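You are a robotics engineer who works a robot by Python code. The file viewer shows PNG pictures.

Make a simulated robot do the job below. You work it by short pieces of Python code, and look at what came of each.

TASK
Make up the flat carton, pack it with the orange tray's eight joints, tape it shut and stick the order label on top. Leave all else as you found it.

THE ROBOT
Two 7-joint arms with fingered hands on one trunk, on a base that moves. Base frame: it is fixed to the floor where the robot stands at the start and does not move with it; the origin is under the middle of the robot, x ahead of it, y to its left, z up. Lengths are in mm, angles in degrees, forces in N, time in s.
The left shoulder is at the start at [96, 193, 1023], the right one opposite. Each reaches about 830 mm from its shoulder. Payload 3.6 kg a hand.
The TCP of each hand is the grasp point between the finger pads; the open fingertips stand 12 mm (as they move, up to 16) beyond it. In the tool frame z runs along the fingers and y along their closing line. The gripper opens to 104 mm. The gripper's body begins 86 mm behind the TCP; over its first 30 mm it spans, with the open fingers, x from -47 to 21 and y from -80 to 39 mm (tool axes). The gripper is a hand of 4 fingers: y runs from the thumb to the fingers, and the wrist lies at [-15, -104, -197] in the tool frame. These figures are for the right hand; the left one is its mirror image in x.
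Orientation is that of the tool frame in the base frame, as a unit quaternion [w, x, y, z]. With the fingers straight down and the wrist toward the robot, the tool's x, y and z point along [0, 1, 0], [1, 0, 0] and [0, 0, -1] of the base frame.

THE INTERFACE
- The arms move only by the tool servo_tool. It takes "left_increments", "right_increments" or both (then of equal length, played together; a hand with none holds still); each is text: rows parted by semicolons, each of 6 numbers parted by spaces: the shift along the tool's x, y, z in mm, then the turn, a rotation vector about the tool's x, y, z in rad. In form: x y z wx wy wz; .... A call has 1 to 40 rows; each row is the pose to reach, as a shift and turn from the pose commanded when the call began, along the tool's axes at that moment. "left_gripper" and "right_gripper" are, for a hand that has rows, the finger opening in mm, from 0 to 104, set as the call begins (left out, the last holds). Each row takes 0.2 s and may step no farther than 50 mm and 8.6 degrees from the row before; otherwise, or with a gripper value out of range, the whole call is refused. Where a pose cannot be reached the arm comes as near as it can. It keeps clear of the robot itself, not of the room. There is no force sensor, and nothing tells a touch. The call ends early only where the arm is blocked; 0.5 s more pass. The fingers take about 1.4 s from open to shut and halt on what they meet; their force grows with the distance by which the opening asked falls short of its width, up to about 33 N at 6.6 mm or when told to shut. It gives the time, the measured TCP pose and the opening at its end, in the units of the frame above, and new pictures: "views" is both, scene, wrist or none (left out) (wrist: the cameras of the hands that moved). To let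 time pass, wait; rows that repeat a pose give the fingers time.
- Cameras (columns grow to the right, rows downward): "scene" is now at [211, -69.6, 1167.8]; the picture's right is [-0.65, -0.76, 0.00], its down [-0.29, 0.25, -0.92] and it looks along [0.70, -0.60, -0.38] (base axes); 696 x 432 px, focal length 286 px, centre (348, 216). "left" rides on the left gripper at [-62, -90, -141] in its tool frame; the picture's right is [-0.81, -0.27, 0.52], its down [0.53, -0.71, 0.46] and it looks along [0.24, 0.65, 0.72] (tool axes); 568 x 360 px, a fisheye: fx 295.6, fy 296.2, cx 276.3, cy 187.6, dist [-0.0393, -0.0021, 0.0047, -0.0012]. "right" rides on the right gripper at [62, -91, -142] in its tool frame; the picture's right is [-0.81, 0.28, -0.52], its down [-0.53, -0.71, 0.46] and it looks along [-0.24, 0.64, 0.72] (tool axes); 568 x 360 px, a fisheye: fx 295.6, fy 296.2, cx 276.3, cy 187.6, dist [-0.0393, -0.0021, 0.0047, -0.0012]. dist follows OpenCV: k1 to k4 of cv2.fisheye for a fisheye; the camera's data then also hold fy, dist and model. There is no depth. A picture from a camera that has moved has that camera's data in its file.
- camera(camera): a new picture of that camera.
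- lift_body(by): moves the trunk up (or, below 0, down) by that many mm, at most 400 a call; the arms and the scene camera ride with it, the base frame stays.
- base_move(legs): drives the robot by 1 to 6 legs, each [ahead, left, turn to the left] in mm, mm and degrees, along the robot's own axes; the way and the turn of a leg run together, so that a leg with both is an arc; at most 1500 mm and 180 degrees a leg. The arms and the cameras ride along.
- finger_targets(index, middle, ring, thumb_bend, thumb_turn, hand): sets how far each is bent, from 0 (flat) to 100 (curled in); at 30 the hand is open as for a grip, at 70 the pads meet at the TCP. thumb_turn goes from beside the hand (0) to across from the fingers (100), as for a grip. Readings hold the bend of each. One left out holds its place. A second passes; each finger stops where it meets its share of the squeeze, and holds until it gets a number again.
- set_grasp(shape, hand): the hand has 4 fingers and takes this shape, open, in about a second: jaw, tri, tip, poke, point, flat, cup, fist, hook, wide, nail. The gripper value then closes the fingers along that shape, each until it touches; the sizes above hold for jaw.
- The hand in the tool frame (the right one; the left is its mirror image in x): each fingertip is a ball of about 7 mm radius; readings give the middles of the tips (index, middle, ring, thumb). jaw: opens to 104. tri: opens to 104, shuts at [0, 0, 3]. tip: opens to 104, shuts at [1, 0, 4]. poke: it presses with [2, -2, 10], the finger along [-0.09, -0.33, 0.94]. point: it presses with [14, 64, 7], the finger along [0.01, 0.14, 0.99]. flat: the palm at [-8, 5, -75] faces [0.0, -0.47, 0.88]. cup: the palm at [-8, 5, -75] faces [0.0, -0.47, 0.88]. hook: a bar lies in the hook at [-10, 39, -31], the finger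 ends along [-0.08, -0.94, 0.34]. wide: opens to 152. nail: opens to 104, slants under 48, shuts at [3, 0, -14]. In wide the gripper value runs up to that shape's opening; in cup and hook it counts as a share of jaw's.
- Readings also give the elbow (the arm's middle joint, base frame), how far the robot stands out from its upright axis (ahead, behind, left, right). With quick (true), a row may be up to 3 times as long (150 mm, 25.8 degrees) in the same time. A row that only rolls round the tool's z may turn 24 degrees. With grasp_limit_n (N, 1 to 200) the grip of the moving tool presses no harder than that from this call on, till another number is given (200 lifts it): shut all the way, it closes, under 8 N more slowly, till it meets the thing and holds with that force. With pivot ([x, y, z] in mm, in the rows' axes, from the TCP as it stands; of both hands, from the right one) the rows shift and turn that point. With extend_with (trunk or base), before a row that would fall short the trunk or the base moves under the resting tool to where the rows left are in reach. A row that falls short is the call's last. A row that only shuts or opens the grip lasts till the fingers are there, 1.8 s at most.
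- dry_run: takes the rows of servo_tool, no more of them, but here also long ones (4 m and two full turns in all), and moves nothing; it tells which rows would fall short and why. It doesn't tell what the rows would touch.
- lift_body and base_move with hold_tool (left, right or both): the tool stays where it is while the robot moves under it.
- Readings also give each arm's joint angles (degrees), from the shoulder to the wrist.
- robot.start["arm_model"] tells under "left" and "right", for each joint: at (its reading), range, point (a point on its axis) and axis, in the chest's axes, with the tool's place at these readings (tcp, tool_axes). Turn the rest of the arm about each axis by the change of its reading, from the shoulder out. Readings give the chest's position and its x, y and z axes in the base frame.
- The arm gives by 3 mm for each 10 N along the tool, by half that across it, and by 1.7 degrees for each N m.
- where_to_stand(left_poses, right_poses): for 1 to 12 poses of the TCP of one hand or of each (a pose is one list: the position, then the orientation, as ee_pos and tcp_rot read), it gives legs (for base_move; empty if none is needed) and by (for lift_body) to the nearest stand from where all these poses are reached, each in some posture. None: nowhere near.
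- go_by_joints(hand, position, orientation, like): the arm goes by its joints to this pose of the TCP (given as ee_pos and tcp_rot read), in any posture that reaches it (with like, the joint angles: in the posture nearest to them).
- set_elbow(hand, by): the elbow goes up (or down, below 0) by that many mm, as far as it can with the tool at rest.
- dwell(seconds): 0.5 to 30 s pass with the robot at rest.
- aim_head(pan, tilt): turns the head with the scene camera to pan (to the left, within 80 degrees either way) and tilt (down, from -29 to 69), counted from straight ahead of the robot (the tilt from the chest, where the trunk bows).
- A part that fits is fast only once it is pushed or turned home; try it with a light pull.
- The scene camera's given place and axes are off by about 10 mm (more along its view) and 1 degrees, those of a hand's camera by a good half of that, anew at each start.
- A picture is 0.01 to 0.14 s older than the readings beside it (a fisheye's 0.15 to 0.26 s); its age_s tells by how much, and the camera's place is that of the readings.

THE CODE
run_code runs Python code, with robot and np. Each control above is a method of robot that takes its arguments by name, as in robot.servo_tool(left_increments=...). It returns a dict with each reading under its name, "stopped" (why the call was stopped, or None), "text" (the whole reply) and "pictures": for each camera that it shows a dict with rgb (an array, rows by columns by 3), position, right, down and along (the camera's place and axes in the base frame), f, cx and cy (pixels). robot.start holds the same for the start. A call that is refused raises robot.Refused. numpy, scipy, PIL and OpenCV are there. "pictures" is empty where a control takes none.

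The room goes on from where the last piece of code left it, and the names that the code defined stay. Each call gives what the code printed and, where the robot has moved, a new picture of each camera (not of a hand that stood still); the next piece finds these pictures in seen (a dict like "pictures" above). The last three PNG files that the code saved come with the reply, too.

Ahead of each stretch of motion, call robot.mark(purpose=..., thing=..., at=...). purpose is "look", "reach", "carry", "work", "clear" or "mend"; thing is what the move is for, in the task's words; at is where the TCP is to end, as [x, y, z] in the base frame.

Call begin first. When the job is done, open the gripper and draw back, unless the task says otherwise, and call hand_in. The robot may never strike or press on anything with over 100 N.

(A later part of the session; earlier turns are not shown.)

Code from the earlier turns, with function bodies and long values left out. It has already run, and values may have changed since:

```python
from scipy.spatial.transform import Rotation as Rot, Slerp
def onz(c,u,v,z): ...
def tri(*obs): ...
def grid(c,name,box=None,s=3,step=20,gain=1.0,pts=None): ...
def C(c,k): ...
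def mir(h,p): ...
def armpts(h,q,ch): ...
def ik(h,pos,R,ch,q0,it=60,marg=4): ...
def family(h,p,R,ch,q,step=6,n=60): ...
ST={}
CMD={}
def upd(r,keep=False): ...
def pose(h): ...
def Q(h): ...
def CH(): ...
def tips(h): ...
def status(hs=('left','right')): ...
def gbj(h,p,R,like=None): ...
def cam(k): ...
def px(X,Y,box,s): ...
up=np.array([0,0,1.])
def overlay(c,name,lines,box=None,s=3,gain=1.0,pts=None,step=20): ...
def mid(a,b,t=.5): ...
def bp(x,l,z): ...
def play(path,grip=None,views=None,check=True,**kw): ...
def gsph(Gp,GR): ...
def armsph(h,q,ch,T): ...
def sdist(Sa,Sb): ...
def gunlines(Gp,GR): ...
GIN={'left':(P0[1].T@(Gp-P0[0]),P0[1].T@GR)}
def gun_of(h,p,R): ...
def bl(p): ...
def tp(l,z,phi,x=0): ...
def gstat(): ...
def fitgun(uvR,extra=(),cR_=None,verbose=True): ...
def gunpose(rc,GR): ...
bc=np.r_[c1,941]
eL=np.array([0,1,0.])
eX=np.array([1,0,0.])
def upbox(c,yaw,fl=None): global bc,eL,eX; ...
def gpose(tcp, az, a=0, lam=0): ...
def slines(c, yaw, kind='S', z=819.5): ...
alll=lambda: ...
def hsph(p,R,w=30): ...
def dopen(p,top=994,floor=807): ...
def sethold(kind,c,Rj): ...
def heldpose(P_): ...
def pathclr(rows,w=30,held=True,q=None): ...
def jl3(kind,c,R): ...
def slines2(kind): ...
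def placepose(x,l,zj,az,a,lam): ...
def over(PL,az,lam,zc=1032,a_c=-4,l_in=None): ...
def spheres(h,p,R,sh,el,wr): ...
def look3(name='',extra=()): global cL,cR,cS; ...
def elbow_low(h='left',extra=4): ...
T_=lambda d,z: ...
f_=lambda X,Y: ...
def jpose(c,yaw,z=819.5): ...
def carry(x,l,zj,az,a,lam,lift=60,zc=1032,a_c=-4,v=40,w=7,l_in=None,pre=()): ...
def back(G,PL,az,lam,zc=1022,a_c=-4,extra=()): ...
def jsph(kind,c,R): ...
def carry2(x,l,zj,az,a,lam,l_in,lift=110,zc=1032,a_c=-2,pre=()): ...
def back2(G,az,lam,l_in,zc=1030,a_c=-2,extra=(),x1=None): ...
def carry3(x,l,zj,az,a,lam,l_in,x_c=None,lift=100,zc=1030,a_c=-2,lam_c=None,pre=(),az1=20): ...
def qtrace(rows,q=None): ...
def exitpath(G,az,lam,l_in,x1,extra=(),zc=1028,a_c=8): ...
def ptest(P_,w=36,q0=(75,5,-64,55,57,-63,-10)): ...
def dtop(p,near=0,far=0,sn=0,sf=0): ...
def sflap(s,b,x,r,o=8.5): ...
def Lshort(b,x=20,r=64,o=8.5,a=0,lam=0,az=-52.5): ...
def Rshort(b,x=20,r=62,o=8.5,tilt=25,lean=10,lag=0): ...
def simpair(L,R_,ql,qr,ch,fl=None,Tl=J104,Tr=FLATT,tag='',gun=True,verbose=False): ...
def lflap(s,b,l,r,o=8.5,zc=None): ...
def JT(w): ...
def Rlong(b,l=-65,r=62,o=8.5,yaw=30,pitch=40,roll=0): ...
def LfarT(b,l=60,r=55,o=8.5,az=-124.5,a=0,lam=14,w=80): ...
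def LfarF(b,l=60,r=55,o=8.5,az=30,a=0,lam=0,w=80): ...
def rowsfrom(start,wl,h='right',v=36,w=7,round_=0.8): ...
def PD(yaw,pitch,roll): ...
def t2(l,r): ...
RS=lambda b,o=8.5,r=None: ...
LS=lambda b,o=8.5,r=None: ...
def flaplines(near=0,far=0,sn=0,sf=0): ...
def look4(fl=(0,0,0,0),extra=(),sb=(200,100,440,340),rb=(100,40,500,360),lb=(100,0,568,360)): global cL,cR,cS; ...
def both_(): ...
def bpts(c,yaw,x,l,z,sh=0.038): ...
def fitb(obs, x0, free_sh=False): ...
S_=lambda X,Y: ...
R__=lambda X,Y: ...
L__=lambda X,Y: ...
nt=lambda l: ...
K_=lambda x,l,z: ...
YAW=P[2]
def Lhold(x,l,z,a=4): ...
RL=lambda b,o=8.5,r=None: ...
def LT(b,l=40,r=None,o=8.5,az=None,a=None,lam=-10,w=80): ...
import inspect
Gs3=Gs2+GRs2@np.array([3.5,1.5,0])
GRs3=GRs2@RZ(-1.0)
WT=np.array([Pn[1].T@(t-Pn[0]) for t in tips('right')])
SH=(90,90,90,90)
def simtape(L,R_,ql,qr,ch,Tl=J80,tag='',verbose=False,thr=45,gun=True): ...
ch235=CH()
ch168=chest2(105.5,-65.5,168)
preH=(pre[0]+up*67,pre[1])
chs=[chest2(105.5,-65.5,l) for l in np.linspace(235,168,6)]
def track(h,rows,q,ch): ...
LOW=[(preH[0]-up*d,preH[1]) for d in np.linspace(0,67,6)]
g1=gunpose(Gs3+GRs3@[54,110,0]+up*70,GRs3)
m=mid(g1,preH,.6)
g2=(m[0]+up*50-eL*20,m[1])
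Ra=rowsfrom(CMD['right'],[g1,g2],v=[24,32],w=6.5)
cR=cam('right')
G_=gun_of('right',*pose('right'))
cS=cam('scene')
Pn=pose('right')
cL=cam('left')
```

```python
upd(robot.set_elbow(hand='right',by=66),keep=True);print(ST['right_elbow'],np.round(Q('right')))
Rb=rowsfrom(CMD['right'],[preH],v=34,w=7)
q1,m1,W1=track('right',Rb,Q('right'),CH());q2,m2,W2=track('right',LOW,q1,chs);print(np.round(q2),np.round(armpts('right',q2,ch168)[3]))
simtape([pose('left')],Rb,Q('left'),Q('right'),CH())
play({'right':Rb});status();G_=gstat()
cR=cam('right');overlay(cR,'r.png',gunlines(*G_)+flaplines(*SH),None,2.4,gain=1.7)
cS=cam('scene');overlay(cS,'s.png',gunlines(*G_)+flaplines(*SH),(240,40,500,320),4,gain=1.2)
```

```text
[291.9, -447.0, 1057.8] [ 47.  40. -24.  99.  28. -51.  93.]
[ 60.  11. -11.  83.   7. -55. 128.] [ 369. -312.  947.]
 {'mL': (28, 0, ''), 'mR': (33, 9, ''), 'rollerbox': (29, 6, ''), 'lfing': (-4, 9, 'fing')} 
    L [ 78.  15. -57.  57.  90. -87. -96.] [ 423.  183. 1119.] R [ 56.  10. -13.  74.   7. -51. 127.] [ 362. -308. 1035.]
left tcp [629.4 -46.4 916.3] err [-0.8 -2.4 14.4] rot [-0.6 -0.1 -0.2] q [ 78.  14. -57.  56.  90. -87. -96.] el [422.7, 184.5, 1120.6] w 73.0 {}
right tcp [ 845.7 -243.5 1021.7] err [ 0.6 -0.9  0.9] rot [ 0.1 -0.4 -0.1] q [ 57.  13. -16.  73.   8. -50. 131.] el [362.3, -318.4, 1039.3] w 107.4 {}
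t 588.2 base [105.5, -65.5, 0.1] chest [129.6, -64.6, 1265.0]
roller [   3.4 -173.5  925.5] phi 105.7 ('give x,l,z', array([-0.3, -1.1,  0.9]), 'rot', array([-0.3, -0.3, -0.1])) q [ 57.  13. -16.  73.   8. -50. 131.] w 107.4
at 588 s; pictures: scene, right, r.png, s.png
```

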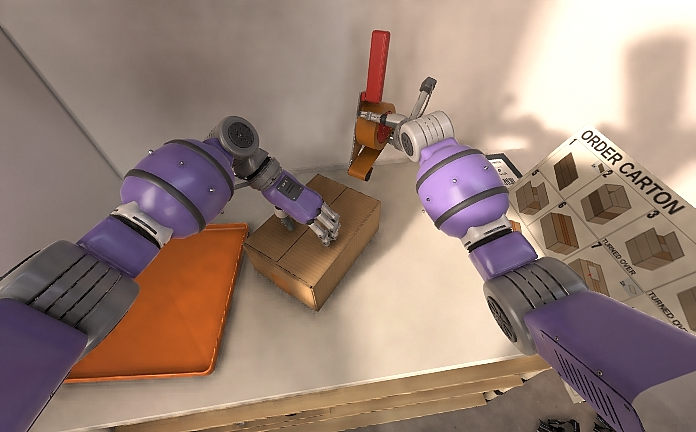

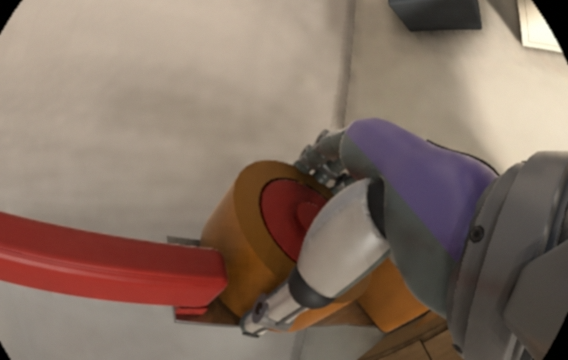

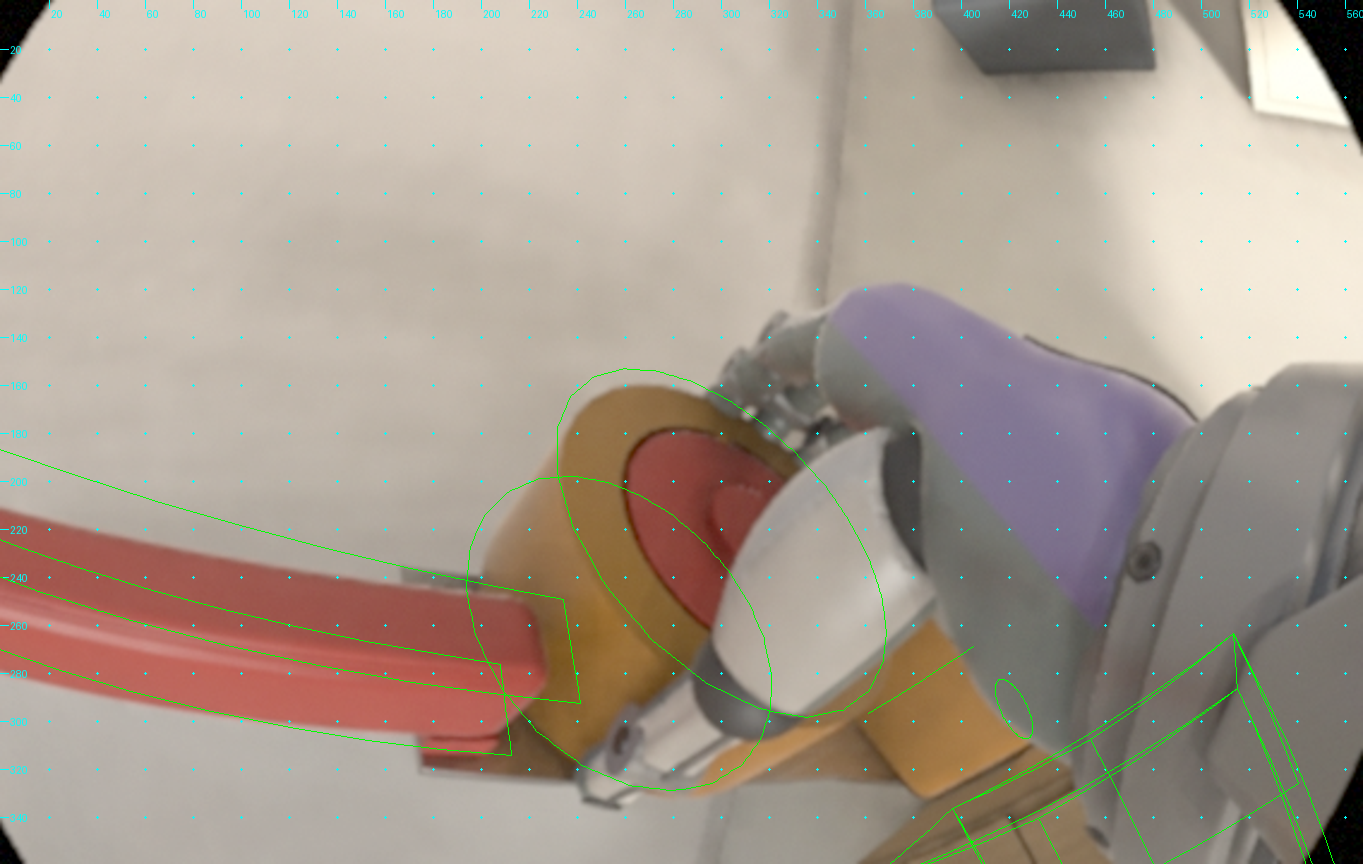

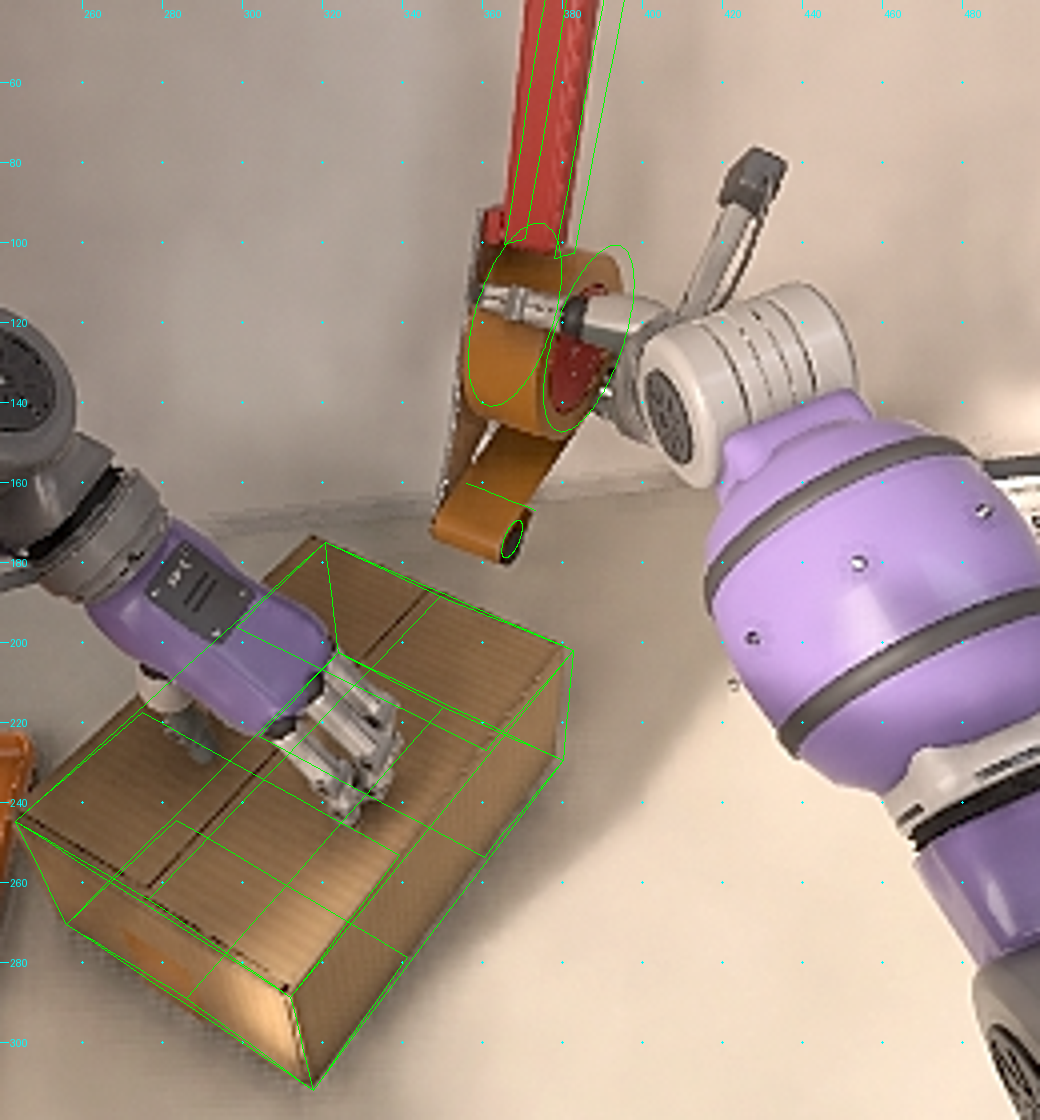

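```python
grid(cS,'s.png',(335,20,425,190),7,gain=1.3,step=10)
grid(cS,'s2.png',(235,165,395,320),7,gain=1.3,step=10)
grid(cR,'r.png',(330,240,480,360),8,gain=1.8,step=10)
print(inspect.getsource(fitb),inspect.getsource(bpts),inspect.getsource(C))
```

```text
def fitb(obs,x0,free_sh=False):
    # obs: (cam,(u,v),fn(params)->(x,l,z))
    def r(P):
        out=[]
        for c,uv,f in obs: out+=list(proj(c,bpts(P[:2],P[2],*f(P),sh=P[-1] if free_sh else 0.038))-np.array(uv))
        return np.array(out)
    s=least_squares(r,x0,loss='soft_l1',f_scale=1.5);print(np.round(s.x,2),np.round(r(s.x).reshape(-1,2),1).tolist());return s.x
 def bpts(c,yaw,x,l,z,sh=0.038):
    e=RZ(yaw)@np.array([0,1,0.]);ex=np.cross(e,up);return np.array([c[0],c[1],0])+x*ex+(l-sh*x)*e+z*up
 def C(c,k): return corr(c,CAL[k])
at 588 s; pictures: s.png, s2.png, r.png
```

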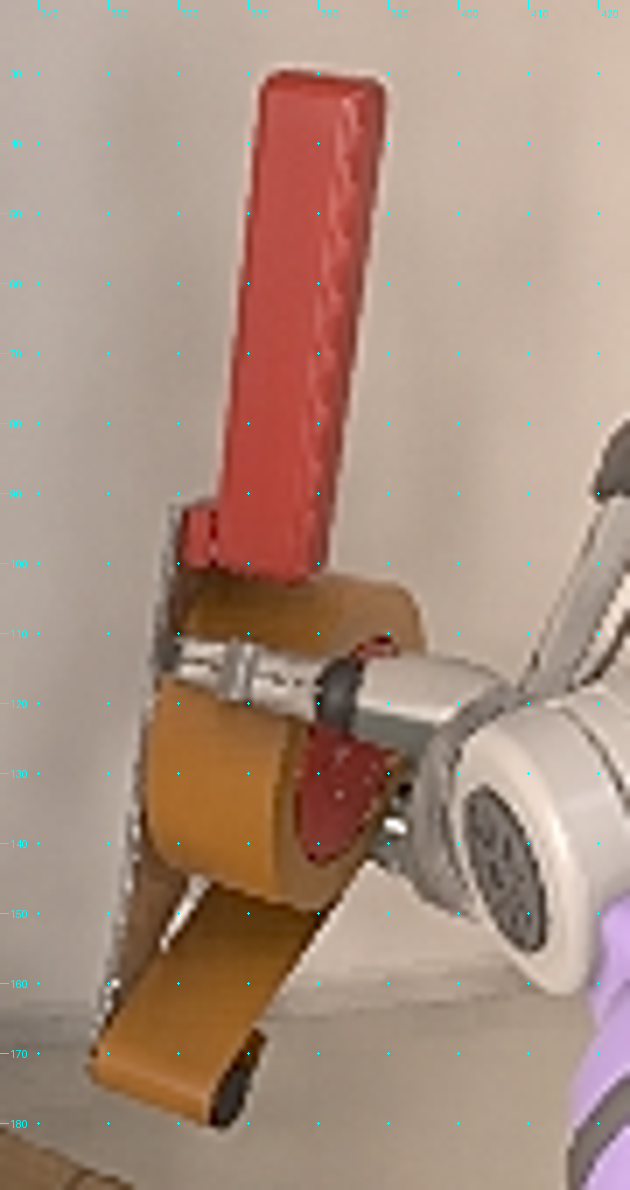

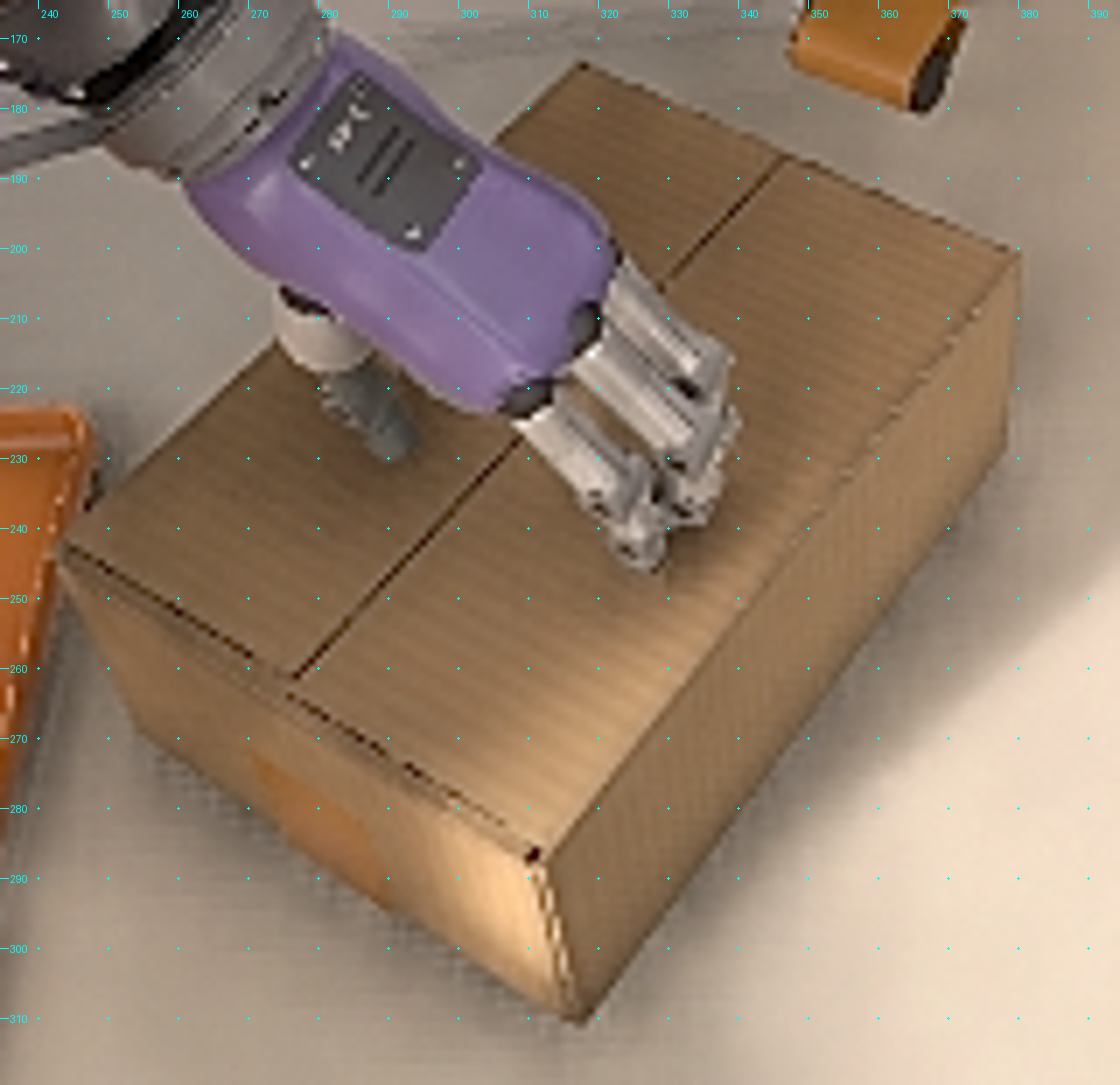

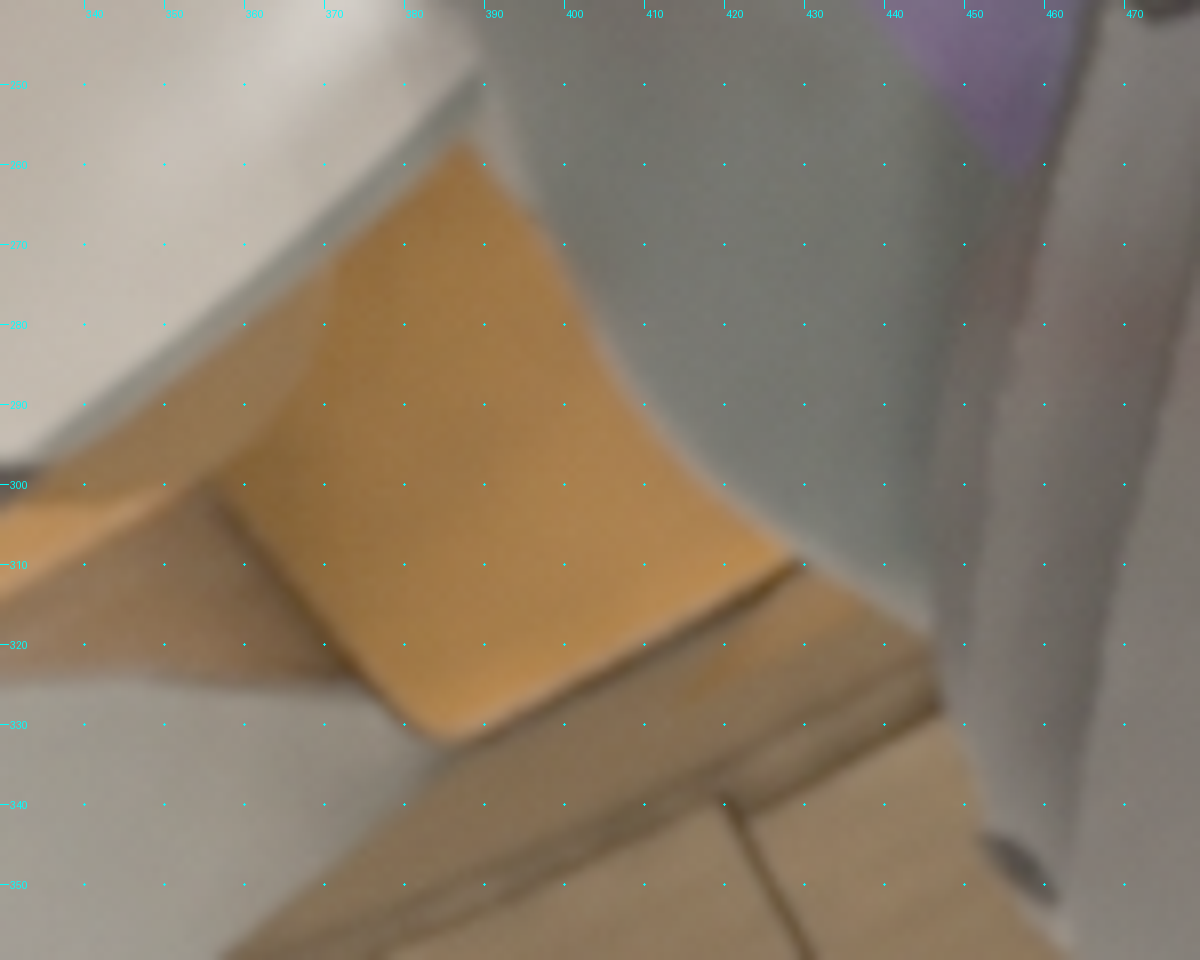

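```python
b2=(235,165,395,320);b1=(335,20,425,190);b3=(330,240,480,360)
blf=lambda p:np.round([(p-bp(0,0,0))@eX,(p-bp(0,0,0))@eL,p[2]],1)
sf=px(787,157,b2,7);sn=px(295,678,b2,7);rf=px(724,796,b3,8)
print('seam far',blf(onz(cS,*sf,904.5)),blf(onz(cR,*rf,904.5)),'tri',blf(tri((cS,*sf),(cR,*rf))[0]),tri((cS,*sf),(cR,*rf))[1],'near',blf(onz(cS,*sn,904.5)))
for nm,uv,z in(('farL',(583,62),904),('farR',(1021,255),903),('nearR',(542,865),903),('nearL',(56,560),902),('botR',(582,1025),801),('botL',(138,725),801),('botfar',(1007,455),801)): print(nm,blf(onz(cS,*px(*uv,b2,7),z)))
cL=cam('left');grid(cL,'l.png',(300,60,500,360),4,gain=1.5)
keep=GIN['right']
Gf=fitgun({'pl':(420,772),'h4':(520,600)},extra=[(cS,(0,0,25),px(238,1079,b1,7)),(cS,(5,292,-15),px(262,73,b1,7)),(cS,(28,292,15),px(386,82,b1,7)),(cS,(5,164,15),px(303,581,b1,7)),(cS,(5,164,-15),px(216,566,b1,7)),(cS,(4.7,179.8,-26),px(173,508,b1,7))])
gstat();overlay(cS,'s.png',gunlines(*Gf),b1,7,gain=1.3);overlay(cR,'r.png',gunlines(*Gf),None,2.4,gain=1.7)
```

```text
seam far [   8.5 -128.1  904.5] [  10.2 -134.2  904.5] tri [  12.4 -133.   899.2] [0.4, 0.4] near [  4.5 122.2 904.5]
farL [ 100.4 -131.1  904. ]
farR [ -82.5 -131.2  903. ]
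nearR [-88.1 128.7 903. ]
nearL [ 93.7 129.7 902. ]
botR [-87.1 127.5 801. ]
botL [100.7 126.9 801. ]
botfar [ -84.4 -130.1  801. ]
shift [ 1.7 -0.6 -2.5] rot(U,H,N) [-2.9  2.   0.8] res [ 0.6 -0.2 -0.3  0.4  1.2  0.6  0.3 -0.4  1.3  0.  -0.6 -0.1 -0.6 -0.5  1.1 -0.8] roller [  -2. -177.  923.]
roller [  -1.6 -176.5  923.4] phi 104.9 ('give x,l,z', array([-0.3, -1.1,  0.9]), 'rot', array([-0.3, -0.3, -0.1])) q [ 57.  13. -16.  73.   8. -50. 131.] w 107.4
at 588 s; pictures: l.png, s.png, r.png
```

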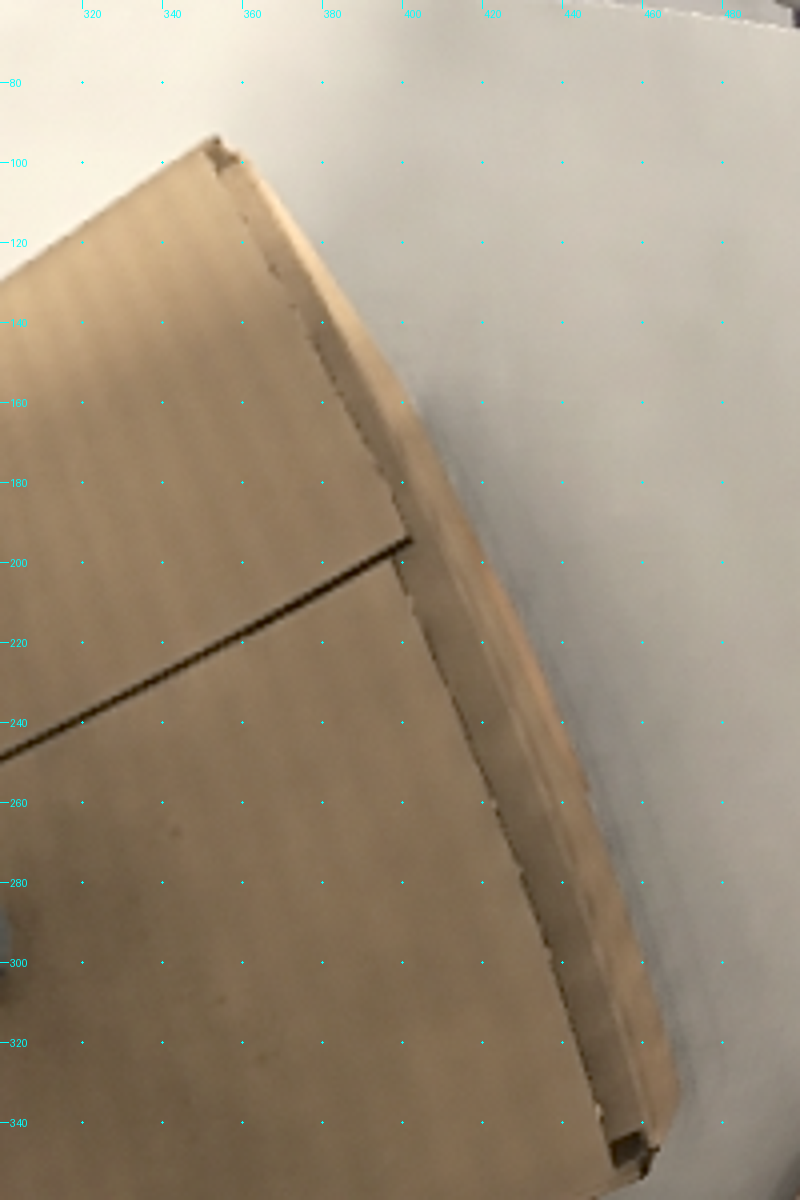

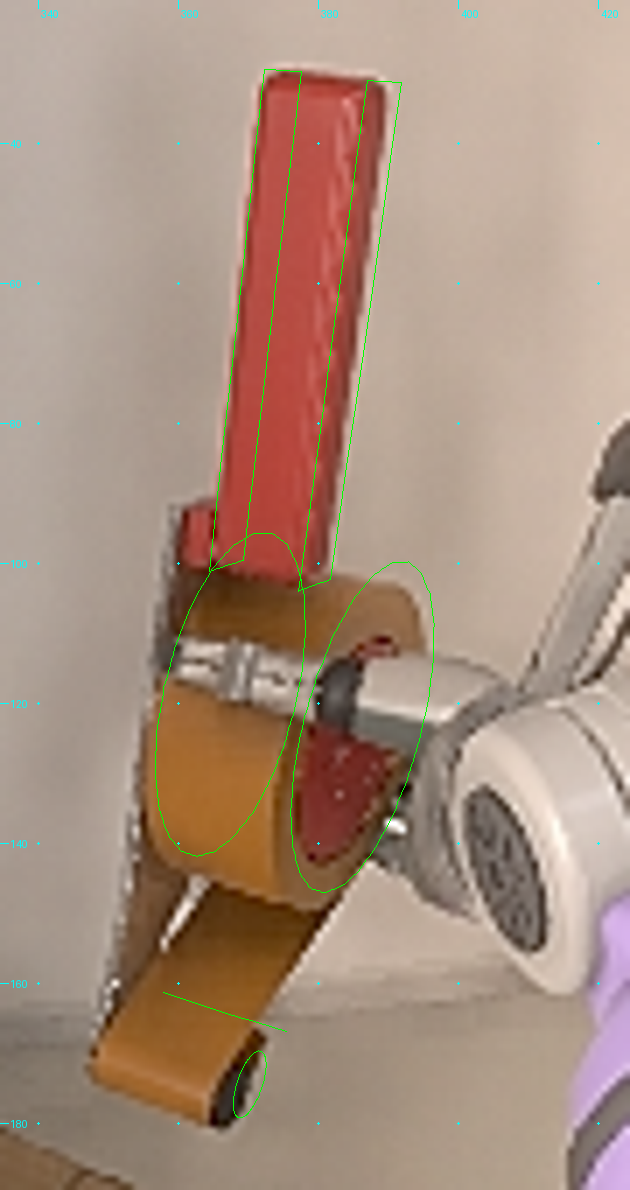

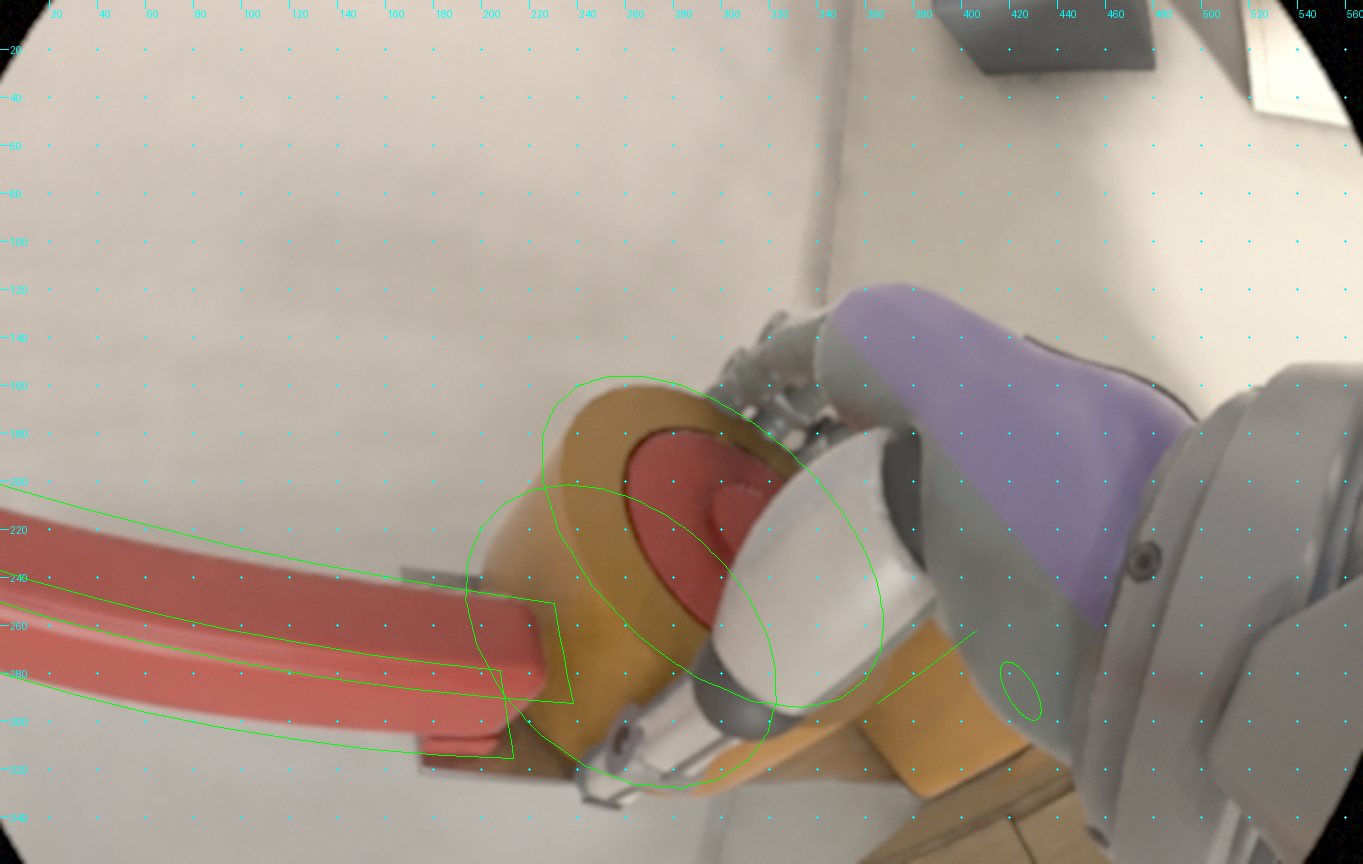

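```python
GIN['right']=keep;G_=gstat()
bL=(300,60,500,360)
print('L seam near',blf(onz(cL,*px(411,540,bL,4),904.5)),'seam mid',blf(onz(cL,*px(0,757,bL,4),904.5)),'cornerN',blf(onz(cL,*px(218,137,bL,4),903)),'cornerF',blf(onz(cL,*px(657,1160,bL,4),902)))
print('tri near',blf(tri((cL,*px(411,540,bL,4)),(cS,*sn))[0]))
def rollerlines(Gp,GR):
    P=lambda u,h,n:Gp+GR@np.array([u,h,n],float);L=[]
    for n in(24,-24):
        a=np.linspace(0,2*np.pi,25);pts=[P(12*np.cos(t),12*np.sin(t),n) for t in a];L+=list(zip(pts[:-1],pts[1:]))
    return L
overlay(cR,'r.png',rollerlines(*G_),b3,8,gain=1.8);overlay(cS,'s.png',rollerlines(*G_),(335,150,385,190),16,gain=1.3)
```

```text
roller [   3.4 -173.5  925.5] phi 105.7 ('give x,l,z', array([-0.3, -1.1,  0.9]), 'rot', array([-0.3, -0.3, -0.1])) q [ 57.  13. -16.  73.   8. -50. 131.] w 107.4
L seam near [  4.6 123.3 904.5] seam mid [  5.6  51.2 904.5] cornerN [-87.  125.3 903. ] cornerF [ 95.5 126.6 902. ]
tri near [  4.5 122.8 904.6]
at 588 s; pictures: r.png, s.png
```

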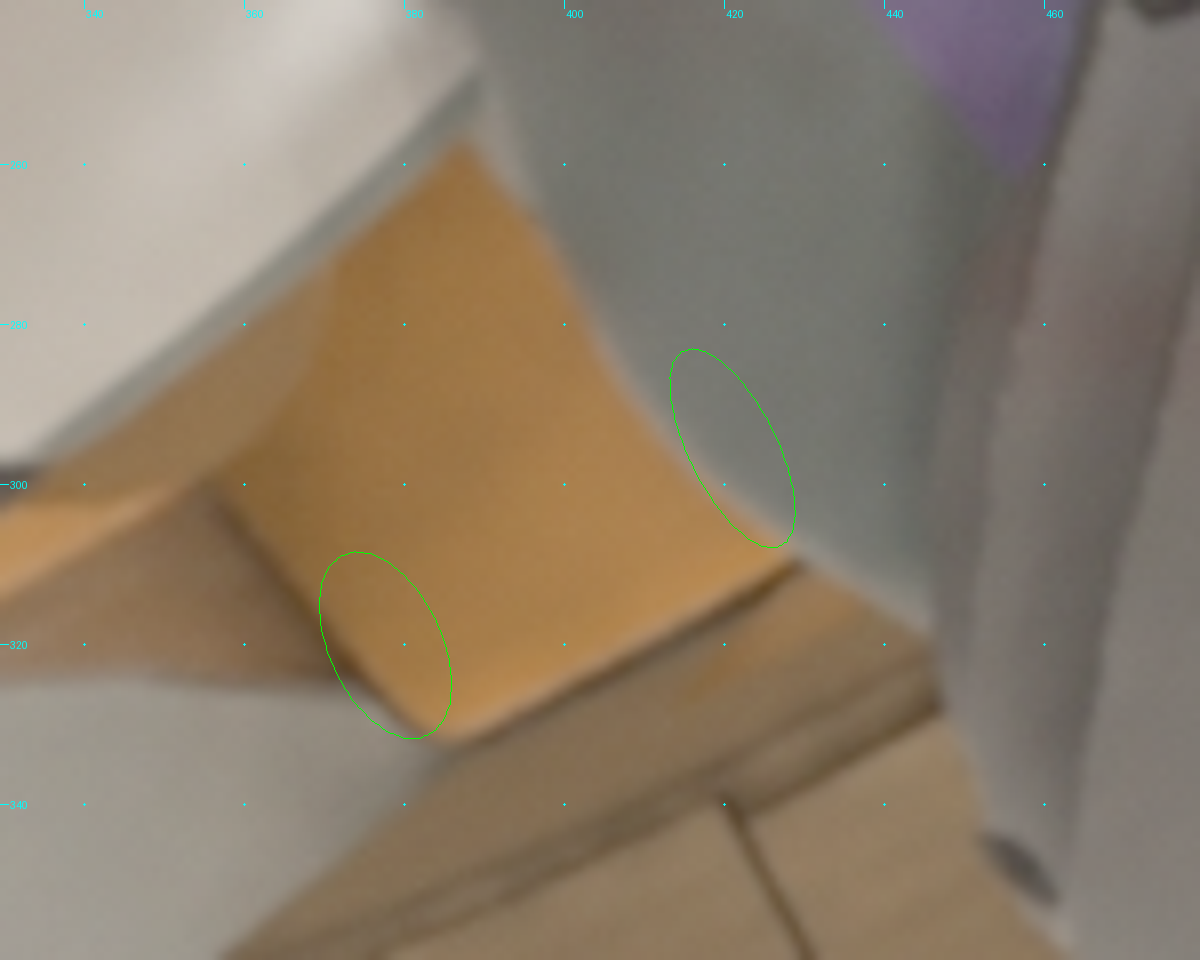

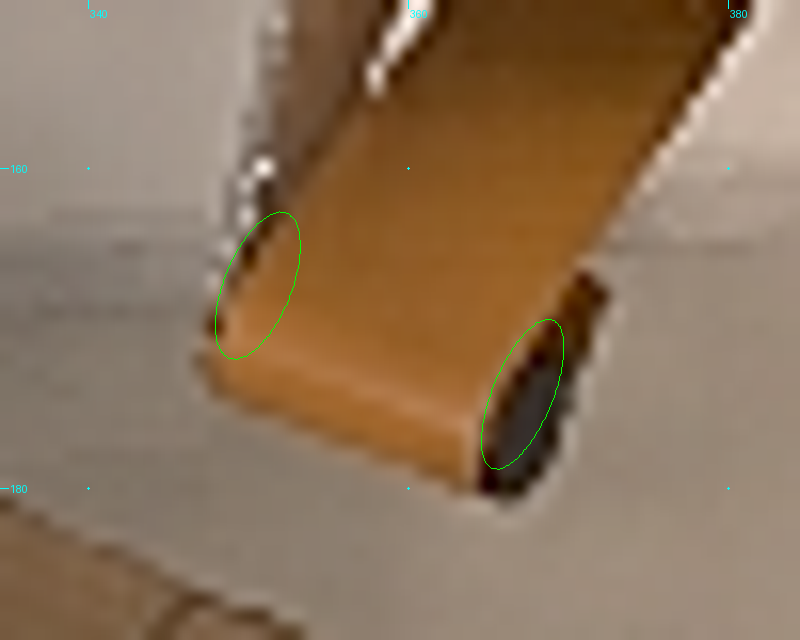

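```python
c_=bp(6.6,-3,0);YAW=YAW+1.0;upbox(c_[:2],YAW);print(bc,YAW)
robot.mark(purpose='reach',thing='carton far end wall with the tape gun',at=[float(x) for x in CMD['right'][0]-up*67])
pL0=pose('left');pR0=pose('right');cL0=CMD['left'];cR0=CMD['right']
r=upd(robot.lift_body(by=-67,hold_tool='left'),keep=True);print(r['text'][:600])
print(pose('left')[0]-pL0[0],pose('right')[0]-pR0[0],np.degrees(Rot.from_matrix(pose('right')[1]@pR0[1].T).as_rotvec()))
status();gstat();print([bl(t) for t in tips('left')])
```

```text
[669.4 -65.9 854. ] 46.855963720984676
time_s: 590.0
left_ee_pos: [628.9, -46.0, 916.2]
left_tcp_rot: [0.027, 0.95, -0.302, 0.07]
left_grip_width: 74.2
left_shape: jaw
left_bend: [40.0, 40.0, 39.0, 43.0, 100.0]
left_fingertips: [[-4.5, 45.9, 4.6], [11.0, 45.9, 4.2], [27.3, 48.1, 0.0], [2.0, -43.0, 3.1]]
left_joint angles: [88.2, 19.8, -53.4, 73.0, 92.5, -91.7, -82.8]
left_elbow: [449.6, 212.9, 1058.5]
right_ee_pos: [845.6, -243.0, 955.3]
right_tcp_rot: [-0.382, 0.762, -0.03, 0.523]
right_grip_width: 107.3
right_shape: wide
right_bend: [28.0, 27.0, 29.0, 35.0, 98.0]
right_fingertips: [[5.1, 64.9, -1.4], [-11.9, 64.0, 0.2], [-27.5, 6
[-0.5  0.4 -0.1] [ -0.1   0.5 -66.4] [-0.   0.1  0.2]
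left tcp [628.9 -46.  916.2] err [-1.3 -2.  14.3] rot [-0.8 -0.2 -0.2] q [ 88.  20. -53.  73.  92. -92. -83.] el [449.6, 212.9, 1058.5] w 74.2 {}
right tcp [ 845.6 -243.   955.3] err [  0.5  -0.4 -65.5] rot [ 0.1 -0.3  0.1] q [ 61.  -8.  13.  83.  -1. -56. 102.] el [370.3, -218.2, 948.6] w 107.3 {}
t 590.0 base [105.5, -65.5, 0.1] chest [154.4, -64.5, 1194.1]
roller [  -6.3 -169.9  859.2] phi 105.8 ('give x,l,z', array([  0. ,  -0.7, -65.5]), 'rot', array([-0.2, -0.3,  0.1])) q [ 61.  -8.  13.  83.  -1. -56. 102.] w 107.3
[array([-59.,  41., 911.]), array([-57.,  25., 914.]), array([-57.,  10., 921.]), array([ 30.,  47., 913.])]
at 590 s; pictures: scene, right
```

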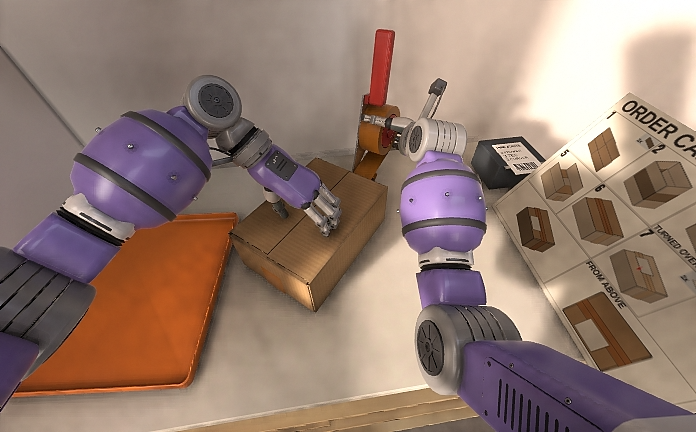

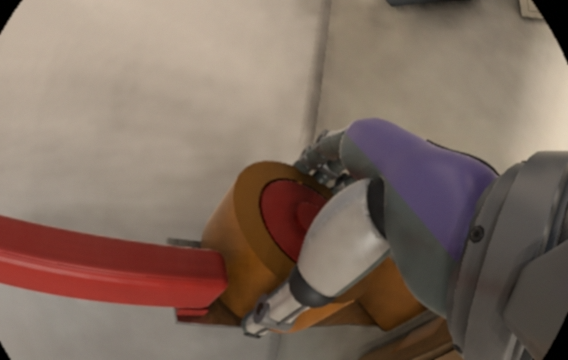

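```python
CMD['right']=(cR0[0]-up*66.4,cR0[1]);ch168=CH()
pre2=tp(-168,860,106,0)
qT,e=ik('right',*pre2,ch168,np.array([61,14,-15,83,8,-55,131.]));print(np.round(qT),np.round(armpts('right',qT,ch168)[3]))
for t in np.linspace(0,1,5):
    q=Q('right')*(1-t)+qT*t;A=armpts('right',q,ch168);G_=gun_of('right',A[0],A[1]);print(blf(G_[0]),np.round(A[3]))
for q in sorted(family('right',*CMD['right'],ch168,Q('right'),step=8,n=6),key=lambda q:q[1]): print(np.round(q),np.round(armpts('right',q,ch168)[3],1))
```

```text
[ 63.  13. -15.  81.   9. -54. 130.] [ 375. -322.  955.]
[  -6.8 -169.2  859.5] [ 371. -219.  946.]
[   0.2 -173.5  872. ] [ 374. -244.  946.]
[   4.4 -173.6  876.2] [ 376. -270.  947.]
[   4.7 -171.2  872.1] [ 376. -296.  950.]
[  -0.  -167.9  860.1] [ 375. -322.  955.]
[ 66. -21.  31.  82.  -7. -55.  84.] [ 381.2 -159.2  973.1]
[ 65. -19.  27.  82.  -6. -55.  88.] [ 379.1 -168.8  966.9]
[ 64. -16.  23.  82.  -5. -56.  92.] [ 376.1 -184.1  958.5]
[ 62. -12.  18.  82.  -3. -56.  97.] [ 373.5 -200.6  951.6]
[ 61.  -8.  13.  83.  -1. -56. 102.] [ 370.9 -218.5  945.8]
[ 61.  -5.   8.  82.   0. -56. 107.] [ 369.7 -235.8  942.7]
[ 60.  -1.   3.  82.   2. -56. 112.] [ 368.7 -254.1  941. ]
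[ 60.   3.  -1.  82.   3. -56. 117.] [ 368.2 -272.6  941. ]
[ 60.   7.  -6.  82.   5. -56. 122.] [ 368.3 -291.   943. ]
[ 61.  11. -11.  82.   7. -55. 127.] [ 368.9 -308.9  946.7]
[ 62.  14. -15.  82.   8. -55. 132.] [ 370.2 -326.2  952.2]
at 590 s; pictures: none, as the robot has not moved
```

```python
def anchor(x,l,az,lam,w=70,z=911.5):
    T=np.array([mir('left',t) for t in JT(w)])
    best=None
    for a in np.arange(-14,14.1,1):
        R=gpose((0,0,0),az,a,lam)[1];Z=(T@R.T)[:,2];d=abs(Z[:3].min()-Z[3])
        if best is None or d<best[0]: best=(d,a,R)
    R=best[2];W=T@R.T;k=W[:3,2].argmin();m=(W[k]+W[3])/2
    return bp(x,l,z)-m,R
XS=0
KT2=[tp(0,916,80),tp(122,916,63),tp(143,899,46),tp(143,850,44),tp(144,849,61),tp(175,860,61)]
stop1=tp(-85,916,89)
RT2=rowsfrom(stop1,KT2,v=30)
qr_,m_,W_=track('right',rowsfrom(pre2,[tp(-143,860,106),tp(-143,907,100),tp(-122,916,93),stop1],v=20),qT,ch168);print(np.round(qr_),m_,W_)
GG=[];AA=[];q=qr_.copy()
for P_ in [stop1]+RT2:
    q,e=ik('right',*P_,ch168,q,it=25,marg=1);GG+=gsph(*gun_of('right',*P_));AA+=armsph('right',q,ch168,WT)
res=[]
for az in(-20,-43,-65,-90):
  for lam in(0,12,24,34):
    for l in(-50,0,50):
        P_=anchor(64,l,az,lam);rows=rowsfrom(pose('left'),[(P_[0]+up*15,P_[1]),P_],h='left')
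        q,m_,W_=track('left',rows,Q('left'),ch168);Sl=armsph('left',q,ch168,JT(70))
        res.append((min(sdist(GG,Sl)[0],sdist(AA,Sl)[0],2*m_,min(W_.values(),default=60)),az,lam,l,sdist(GG,Sl),sdist(AA,Sl),m_,W_,np.round(q),np.round(armpts('left',q,ch168)[3])))
res.sort(key=lambda t:-t[0])
for r_ in res[:14]: print(r_)
```

```text
[ 53.  10. -24. 108. -15. -65. 135.] 33 {}
(12, -43, 34, 50, (12, 'gun', 'fing'), (31, 'fing', 'cam'), 24, {}, array([ 72.,  35., -40.,  82.,  92., -61.,  -7.]), array([ 377.,  294., 1016.]))
(11, -43, 34, 0, (11, 'gun', 'fing'), (28, 'fing', 'cam'), 24, {}, array([ 78.,  27., -43.,  71.,  90., -61.,  -9.]), array([ 410.,  253., 1023.]))
(0, -65, 24, 50, (0, 'gun', 'fing'), (52, 'fing', 'cam'), 23, {}, array([ 83.,  28., -45.,  68.,  96., -78., -32.]), array([ 421.,  258., 1045.]))
(0, -65, 34, 50, (0, 'gun', 'fing'), (62, 'fing', 'fore'), 23, {}, array([ 83.,  26., -43.,  58., 103., -81., -34.]), array([ 425.,  247., 1043.]))
(-7, -65, 12, 50, (-7, 'gun', 'fing'), (24, 'fing', 'cam'), 24, {}, array([ 83.,  31., -47.,  79.,  86., -75., -28.]), array([ 415.,  269., 1045.]))
(-8, -43, 24, 0, (-8, 'gun', 'cam'), (12, 'fing', 'cam'), 24, {}, array([ 81.,  27., -46.,  75.,  81., -63.,  -6.]), array([ 417.,  252., 1033.]))
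(-8, -43, 24, 50, (-8, 'gun', 'cam'), (16, 'fing', 'cam'), 24, {}, array([ 75.,  35., -43.,  87.,  82., -63.,  -3.]), array([ 385.,  293., 1025.]))
(-12, -65, 12, 0, (-12, 'gun', 'upper'), (21, 'fing', 'cam'), 24, {}, array([ 88.,  22., -49.,  65.,  84., -74., -32.]), array([ 443.,  223., 1059.]))
(-14, -90, 0, 50, (-14, 'gun', 'fing'), (29, 'fing', 'palm'), 24, {}, array([ 87.,  27., -50.,  72.,  88., -83., -57.]), array([ 431.,  251., 1059.]))
(-15, -90, 12, 50, (-15, 'gun', 'fing'), (38, 'fing', 'palm'), 23, {}, array([ 90.,  22., -50.,  58.,  95., -90., -58.]), array([ 447.,  226., 1070.]))
(-16, -65, 0, 50, (-16, 'gun', 'cam'), (4, 'fing', 'cam'), 24, {}, array([ 82.,  33., -49.,  88.,  75., -72., -25.]), array([ 408.,  277., 1043.]))
(-21, -65, 0, 0, (-21, 'gun', 'cam'), (-3, 'fing', 'cam'), 24, {}, array([ 87.,  24., -51.,  75.,  74., -71., -29.]), array([ 436.,  234., 1054.]))
(-22, -43, 34, -50, (-22, 'gun', 'upper'), (19, 'fing', 'fore'), 24, {}, array([ 85.,  18., -44.,  56.,  90., -61., -15.]), array([ 440.,  205., 1042.]))
(-25, -43, 24, -50, (-25, 'gun', 'upper'), (9, 'fing', 'cam'), 24, {}, array([ 87.,  18., -48.,  61.,  81., -62., -11.]), array([ 444.,  204., 1050.]))
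at 590 s; pictures: none, as the robot has not moved
```

```python
res=[]
for az in(-35,-43,-52):
  for lam in(30,36,42):
    for l in(20,50):
        P_=anchor(68,l,az,lam);rows=rowsfrom(pose('left'),[(P_[0]+up*15,P_[1]),P_],h='left')
        q,m_,W_=track('left',rows,Q('left'),ch168);Sl=armsph('left',q,ch168,JT(70))
        res.append((min(sdist(GG,Sl)[0],sdist(AA,Sl)[0],2*m_,min(W_.values(),default=60)),az,lam,l,sdist(GG,Sl),sdist(AA,Sl),m_,W_,np.round(q),[bl(P_[0]+P_[1]@mir('left',t)).tolist() for t in JT(70)]))
res.sort(key=lambda t:-t[0])
for r_ in res[:8]: print(r_)
simtape([pose('left')],rowsfrom(pre2,[tp(-143,860,106),tp(-143,907,100),tp(-122,916,93),stop1],v=20),Q('left'),qT,ch168,tag='wall',thr=70)
```

```text
(16, -43, 36, 20, (16, 'gun', 'fing'), (35, 'fing', 'cam'), 23, {}, array([ 75.,  30., -41.,  74.,  93., -61., -10.]), [[57.0, -22.0, 929.0], [70.0, -22.0, 919.0], [85.0, -21.0, 911.0], [51.0, 61.0, 912.0]])
(16, -43, 36, 50, (16, 'gun', 'fing'), (37, 'fing', 'cam'), 23, {}, array([ 72.,  35., -40.,  81.,  94., -61.,  -8.]), [[57.0, 8.0, 929.0], [70.0, 8.0, 919.0], [85.0, 9.0, 911.0], [51.0, 91.0, 912.0]])
(16, -43, 42, 20, (16, 'gun', 'fing'), (46, 'fing', 'cam'), 23, {}, array([ 74.,  30., -39.,  71.,  99., -61., -11.]), [[60.0, -21.0, 931.0], [72.0, -22.0, 920.0], [86.0, -21.0, 911.0], [50.0, 61.0, 912.0]])
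(16, -43, 42, 50, (16, 'gun', 'fing'), (47, 'fing', 'cam'), 23, {}, array([ 70.,  35., -38.,  78., 100., -60., -10.]), [[60.0, 9.0, 931.0], [72.0, 8.0, 920.0], [86.0, 9.0, 911.0], [50.0, 91.0, 912.0]])
(13, -52, 42, 50, (13, 'gun', 'fing'), (67, 'fing', 'cam'), 23, {}, array([ 75.,  31., -39.,  67., 105., -70., -21.]), [[53.0, 10.0, 931.0], [65.0, 8.0, 920.0], [79.0, 7.0, 911.0], [57.0, 93.0, 912.0]])
(12, -35, 42, 50, (12, 'gun', 'fing'), (30, 'fing', 'cam'), 23, {}, array([ 67.,  38., -38.,  86.,  93., -52.,   1.]), [[65.0, 8.0, 931.0], [77.0, 9.0, 920.0], [91.0, 12.0, 911.0], [45.0, 88.0, 912.0]])
(12, -43, 30, 50, (12, 'gun', 'cam'), (30, 'fing', 'cam'), 24, {}, array([ 74.,  35., -42.,  83.,  89., -62.,  -6.]), [[54.0, 8.0, 926.0], [68.0, 7.0, 917.0], [84.0, 8.0, 911.0], [52.0, 92.0, 912.0]])
(12, -52, 42, 20, (12, 'gun', 'fing'), (53, 'fing', 'fore'), 23, {}, array([ 79.,  26., -40.,  59., 103., -70., -23.]), [[53.0, -20.0, 931.0], [65.0, -22.0, 920.0], [79.0, -23.0, 911.0], [57.0, 63.0, 912.0]])
wall {'mL': (23, 0, ''), 'mR': (33, 10, ''), 'LR': (68, 10, 'fing/wrist'), 'gunbox': (51, 2, ''), 'rollerbox': (-8, 5, ''), 'gunwall': (67, 0, ''), 'lbox': (68, 0, 'palm'), 'lfing': (-4, 10, 'fing'), 'rtable': (67, 10, 'fore'), 'rbox': (53, 1, 'palm')} 
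    L [ 88.  20. -53.  73.  93. -92. -83.] [ 446.  212. 1057.] R [ 53.  10. -24. 108. -15. -65. 135.] [ 336. -298.  921.]
at 590 s; pictures: none, as the robot has not moved
```

```python
robot.mark(purpose='reach',thing='carton far end wall with the tape gun',at=[float(x) for x in pre2[0]])
gbj('right',*pre2,like=qT);status();G_=gstat()
cR=cam('right');overlay(cR,'r.png',rollerlines(*G_)+flaplines(*SH),(300,200,568,360),5,gain=1.8)
```

```text
left tcp [629.  -46.  916.2] err [-1.2 -2.  14.3] rot [-0.9 -0.2 -0.2] q [ 88.  20. -53.  73.  93. -92. -83.] el [449.6, 212.9, 1058.5] w 74.2 {}
right tcp [ 849.5 -236.8  955.6] err [-0.4 -0.6 -0.2] rot [-0.1  0.  -0.2] q [ 64.  17. -20.  81.  10. -54. 135.] el [377.6, -333.9, 960.0] w 106.7 {}
t 591.4 base [105.5, -65.5, 0.1] chest [154.6, -64.4, 1193.8]
roller [  -0.7 -168.2  859.7] phi 106.0 ('give x,l,z', array([-0.7, -0.1, -0.2]), 'rot', array([-0. ,  0.1, -0.2])) q [ 64.  17. -20.  81.  10. -54. 135.] w 106.7
at 591 s; pictures: scene, right, r.png
```

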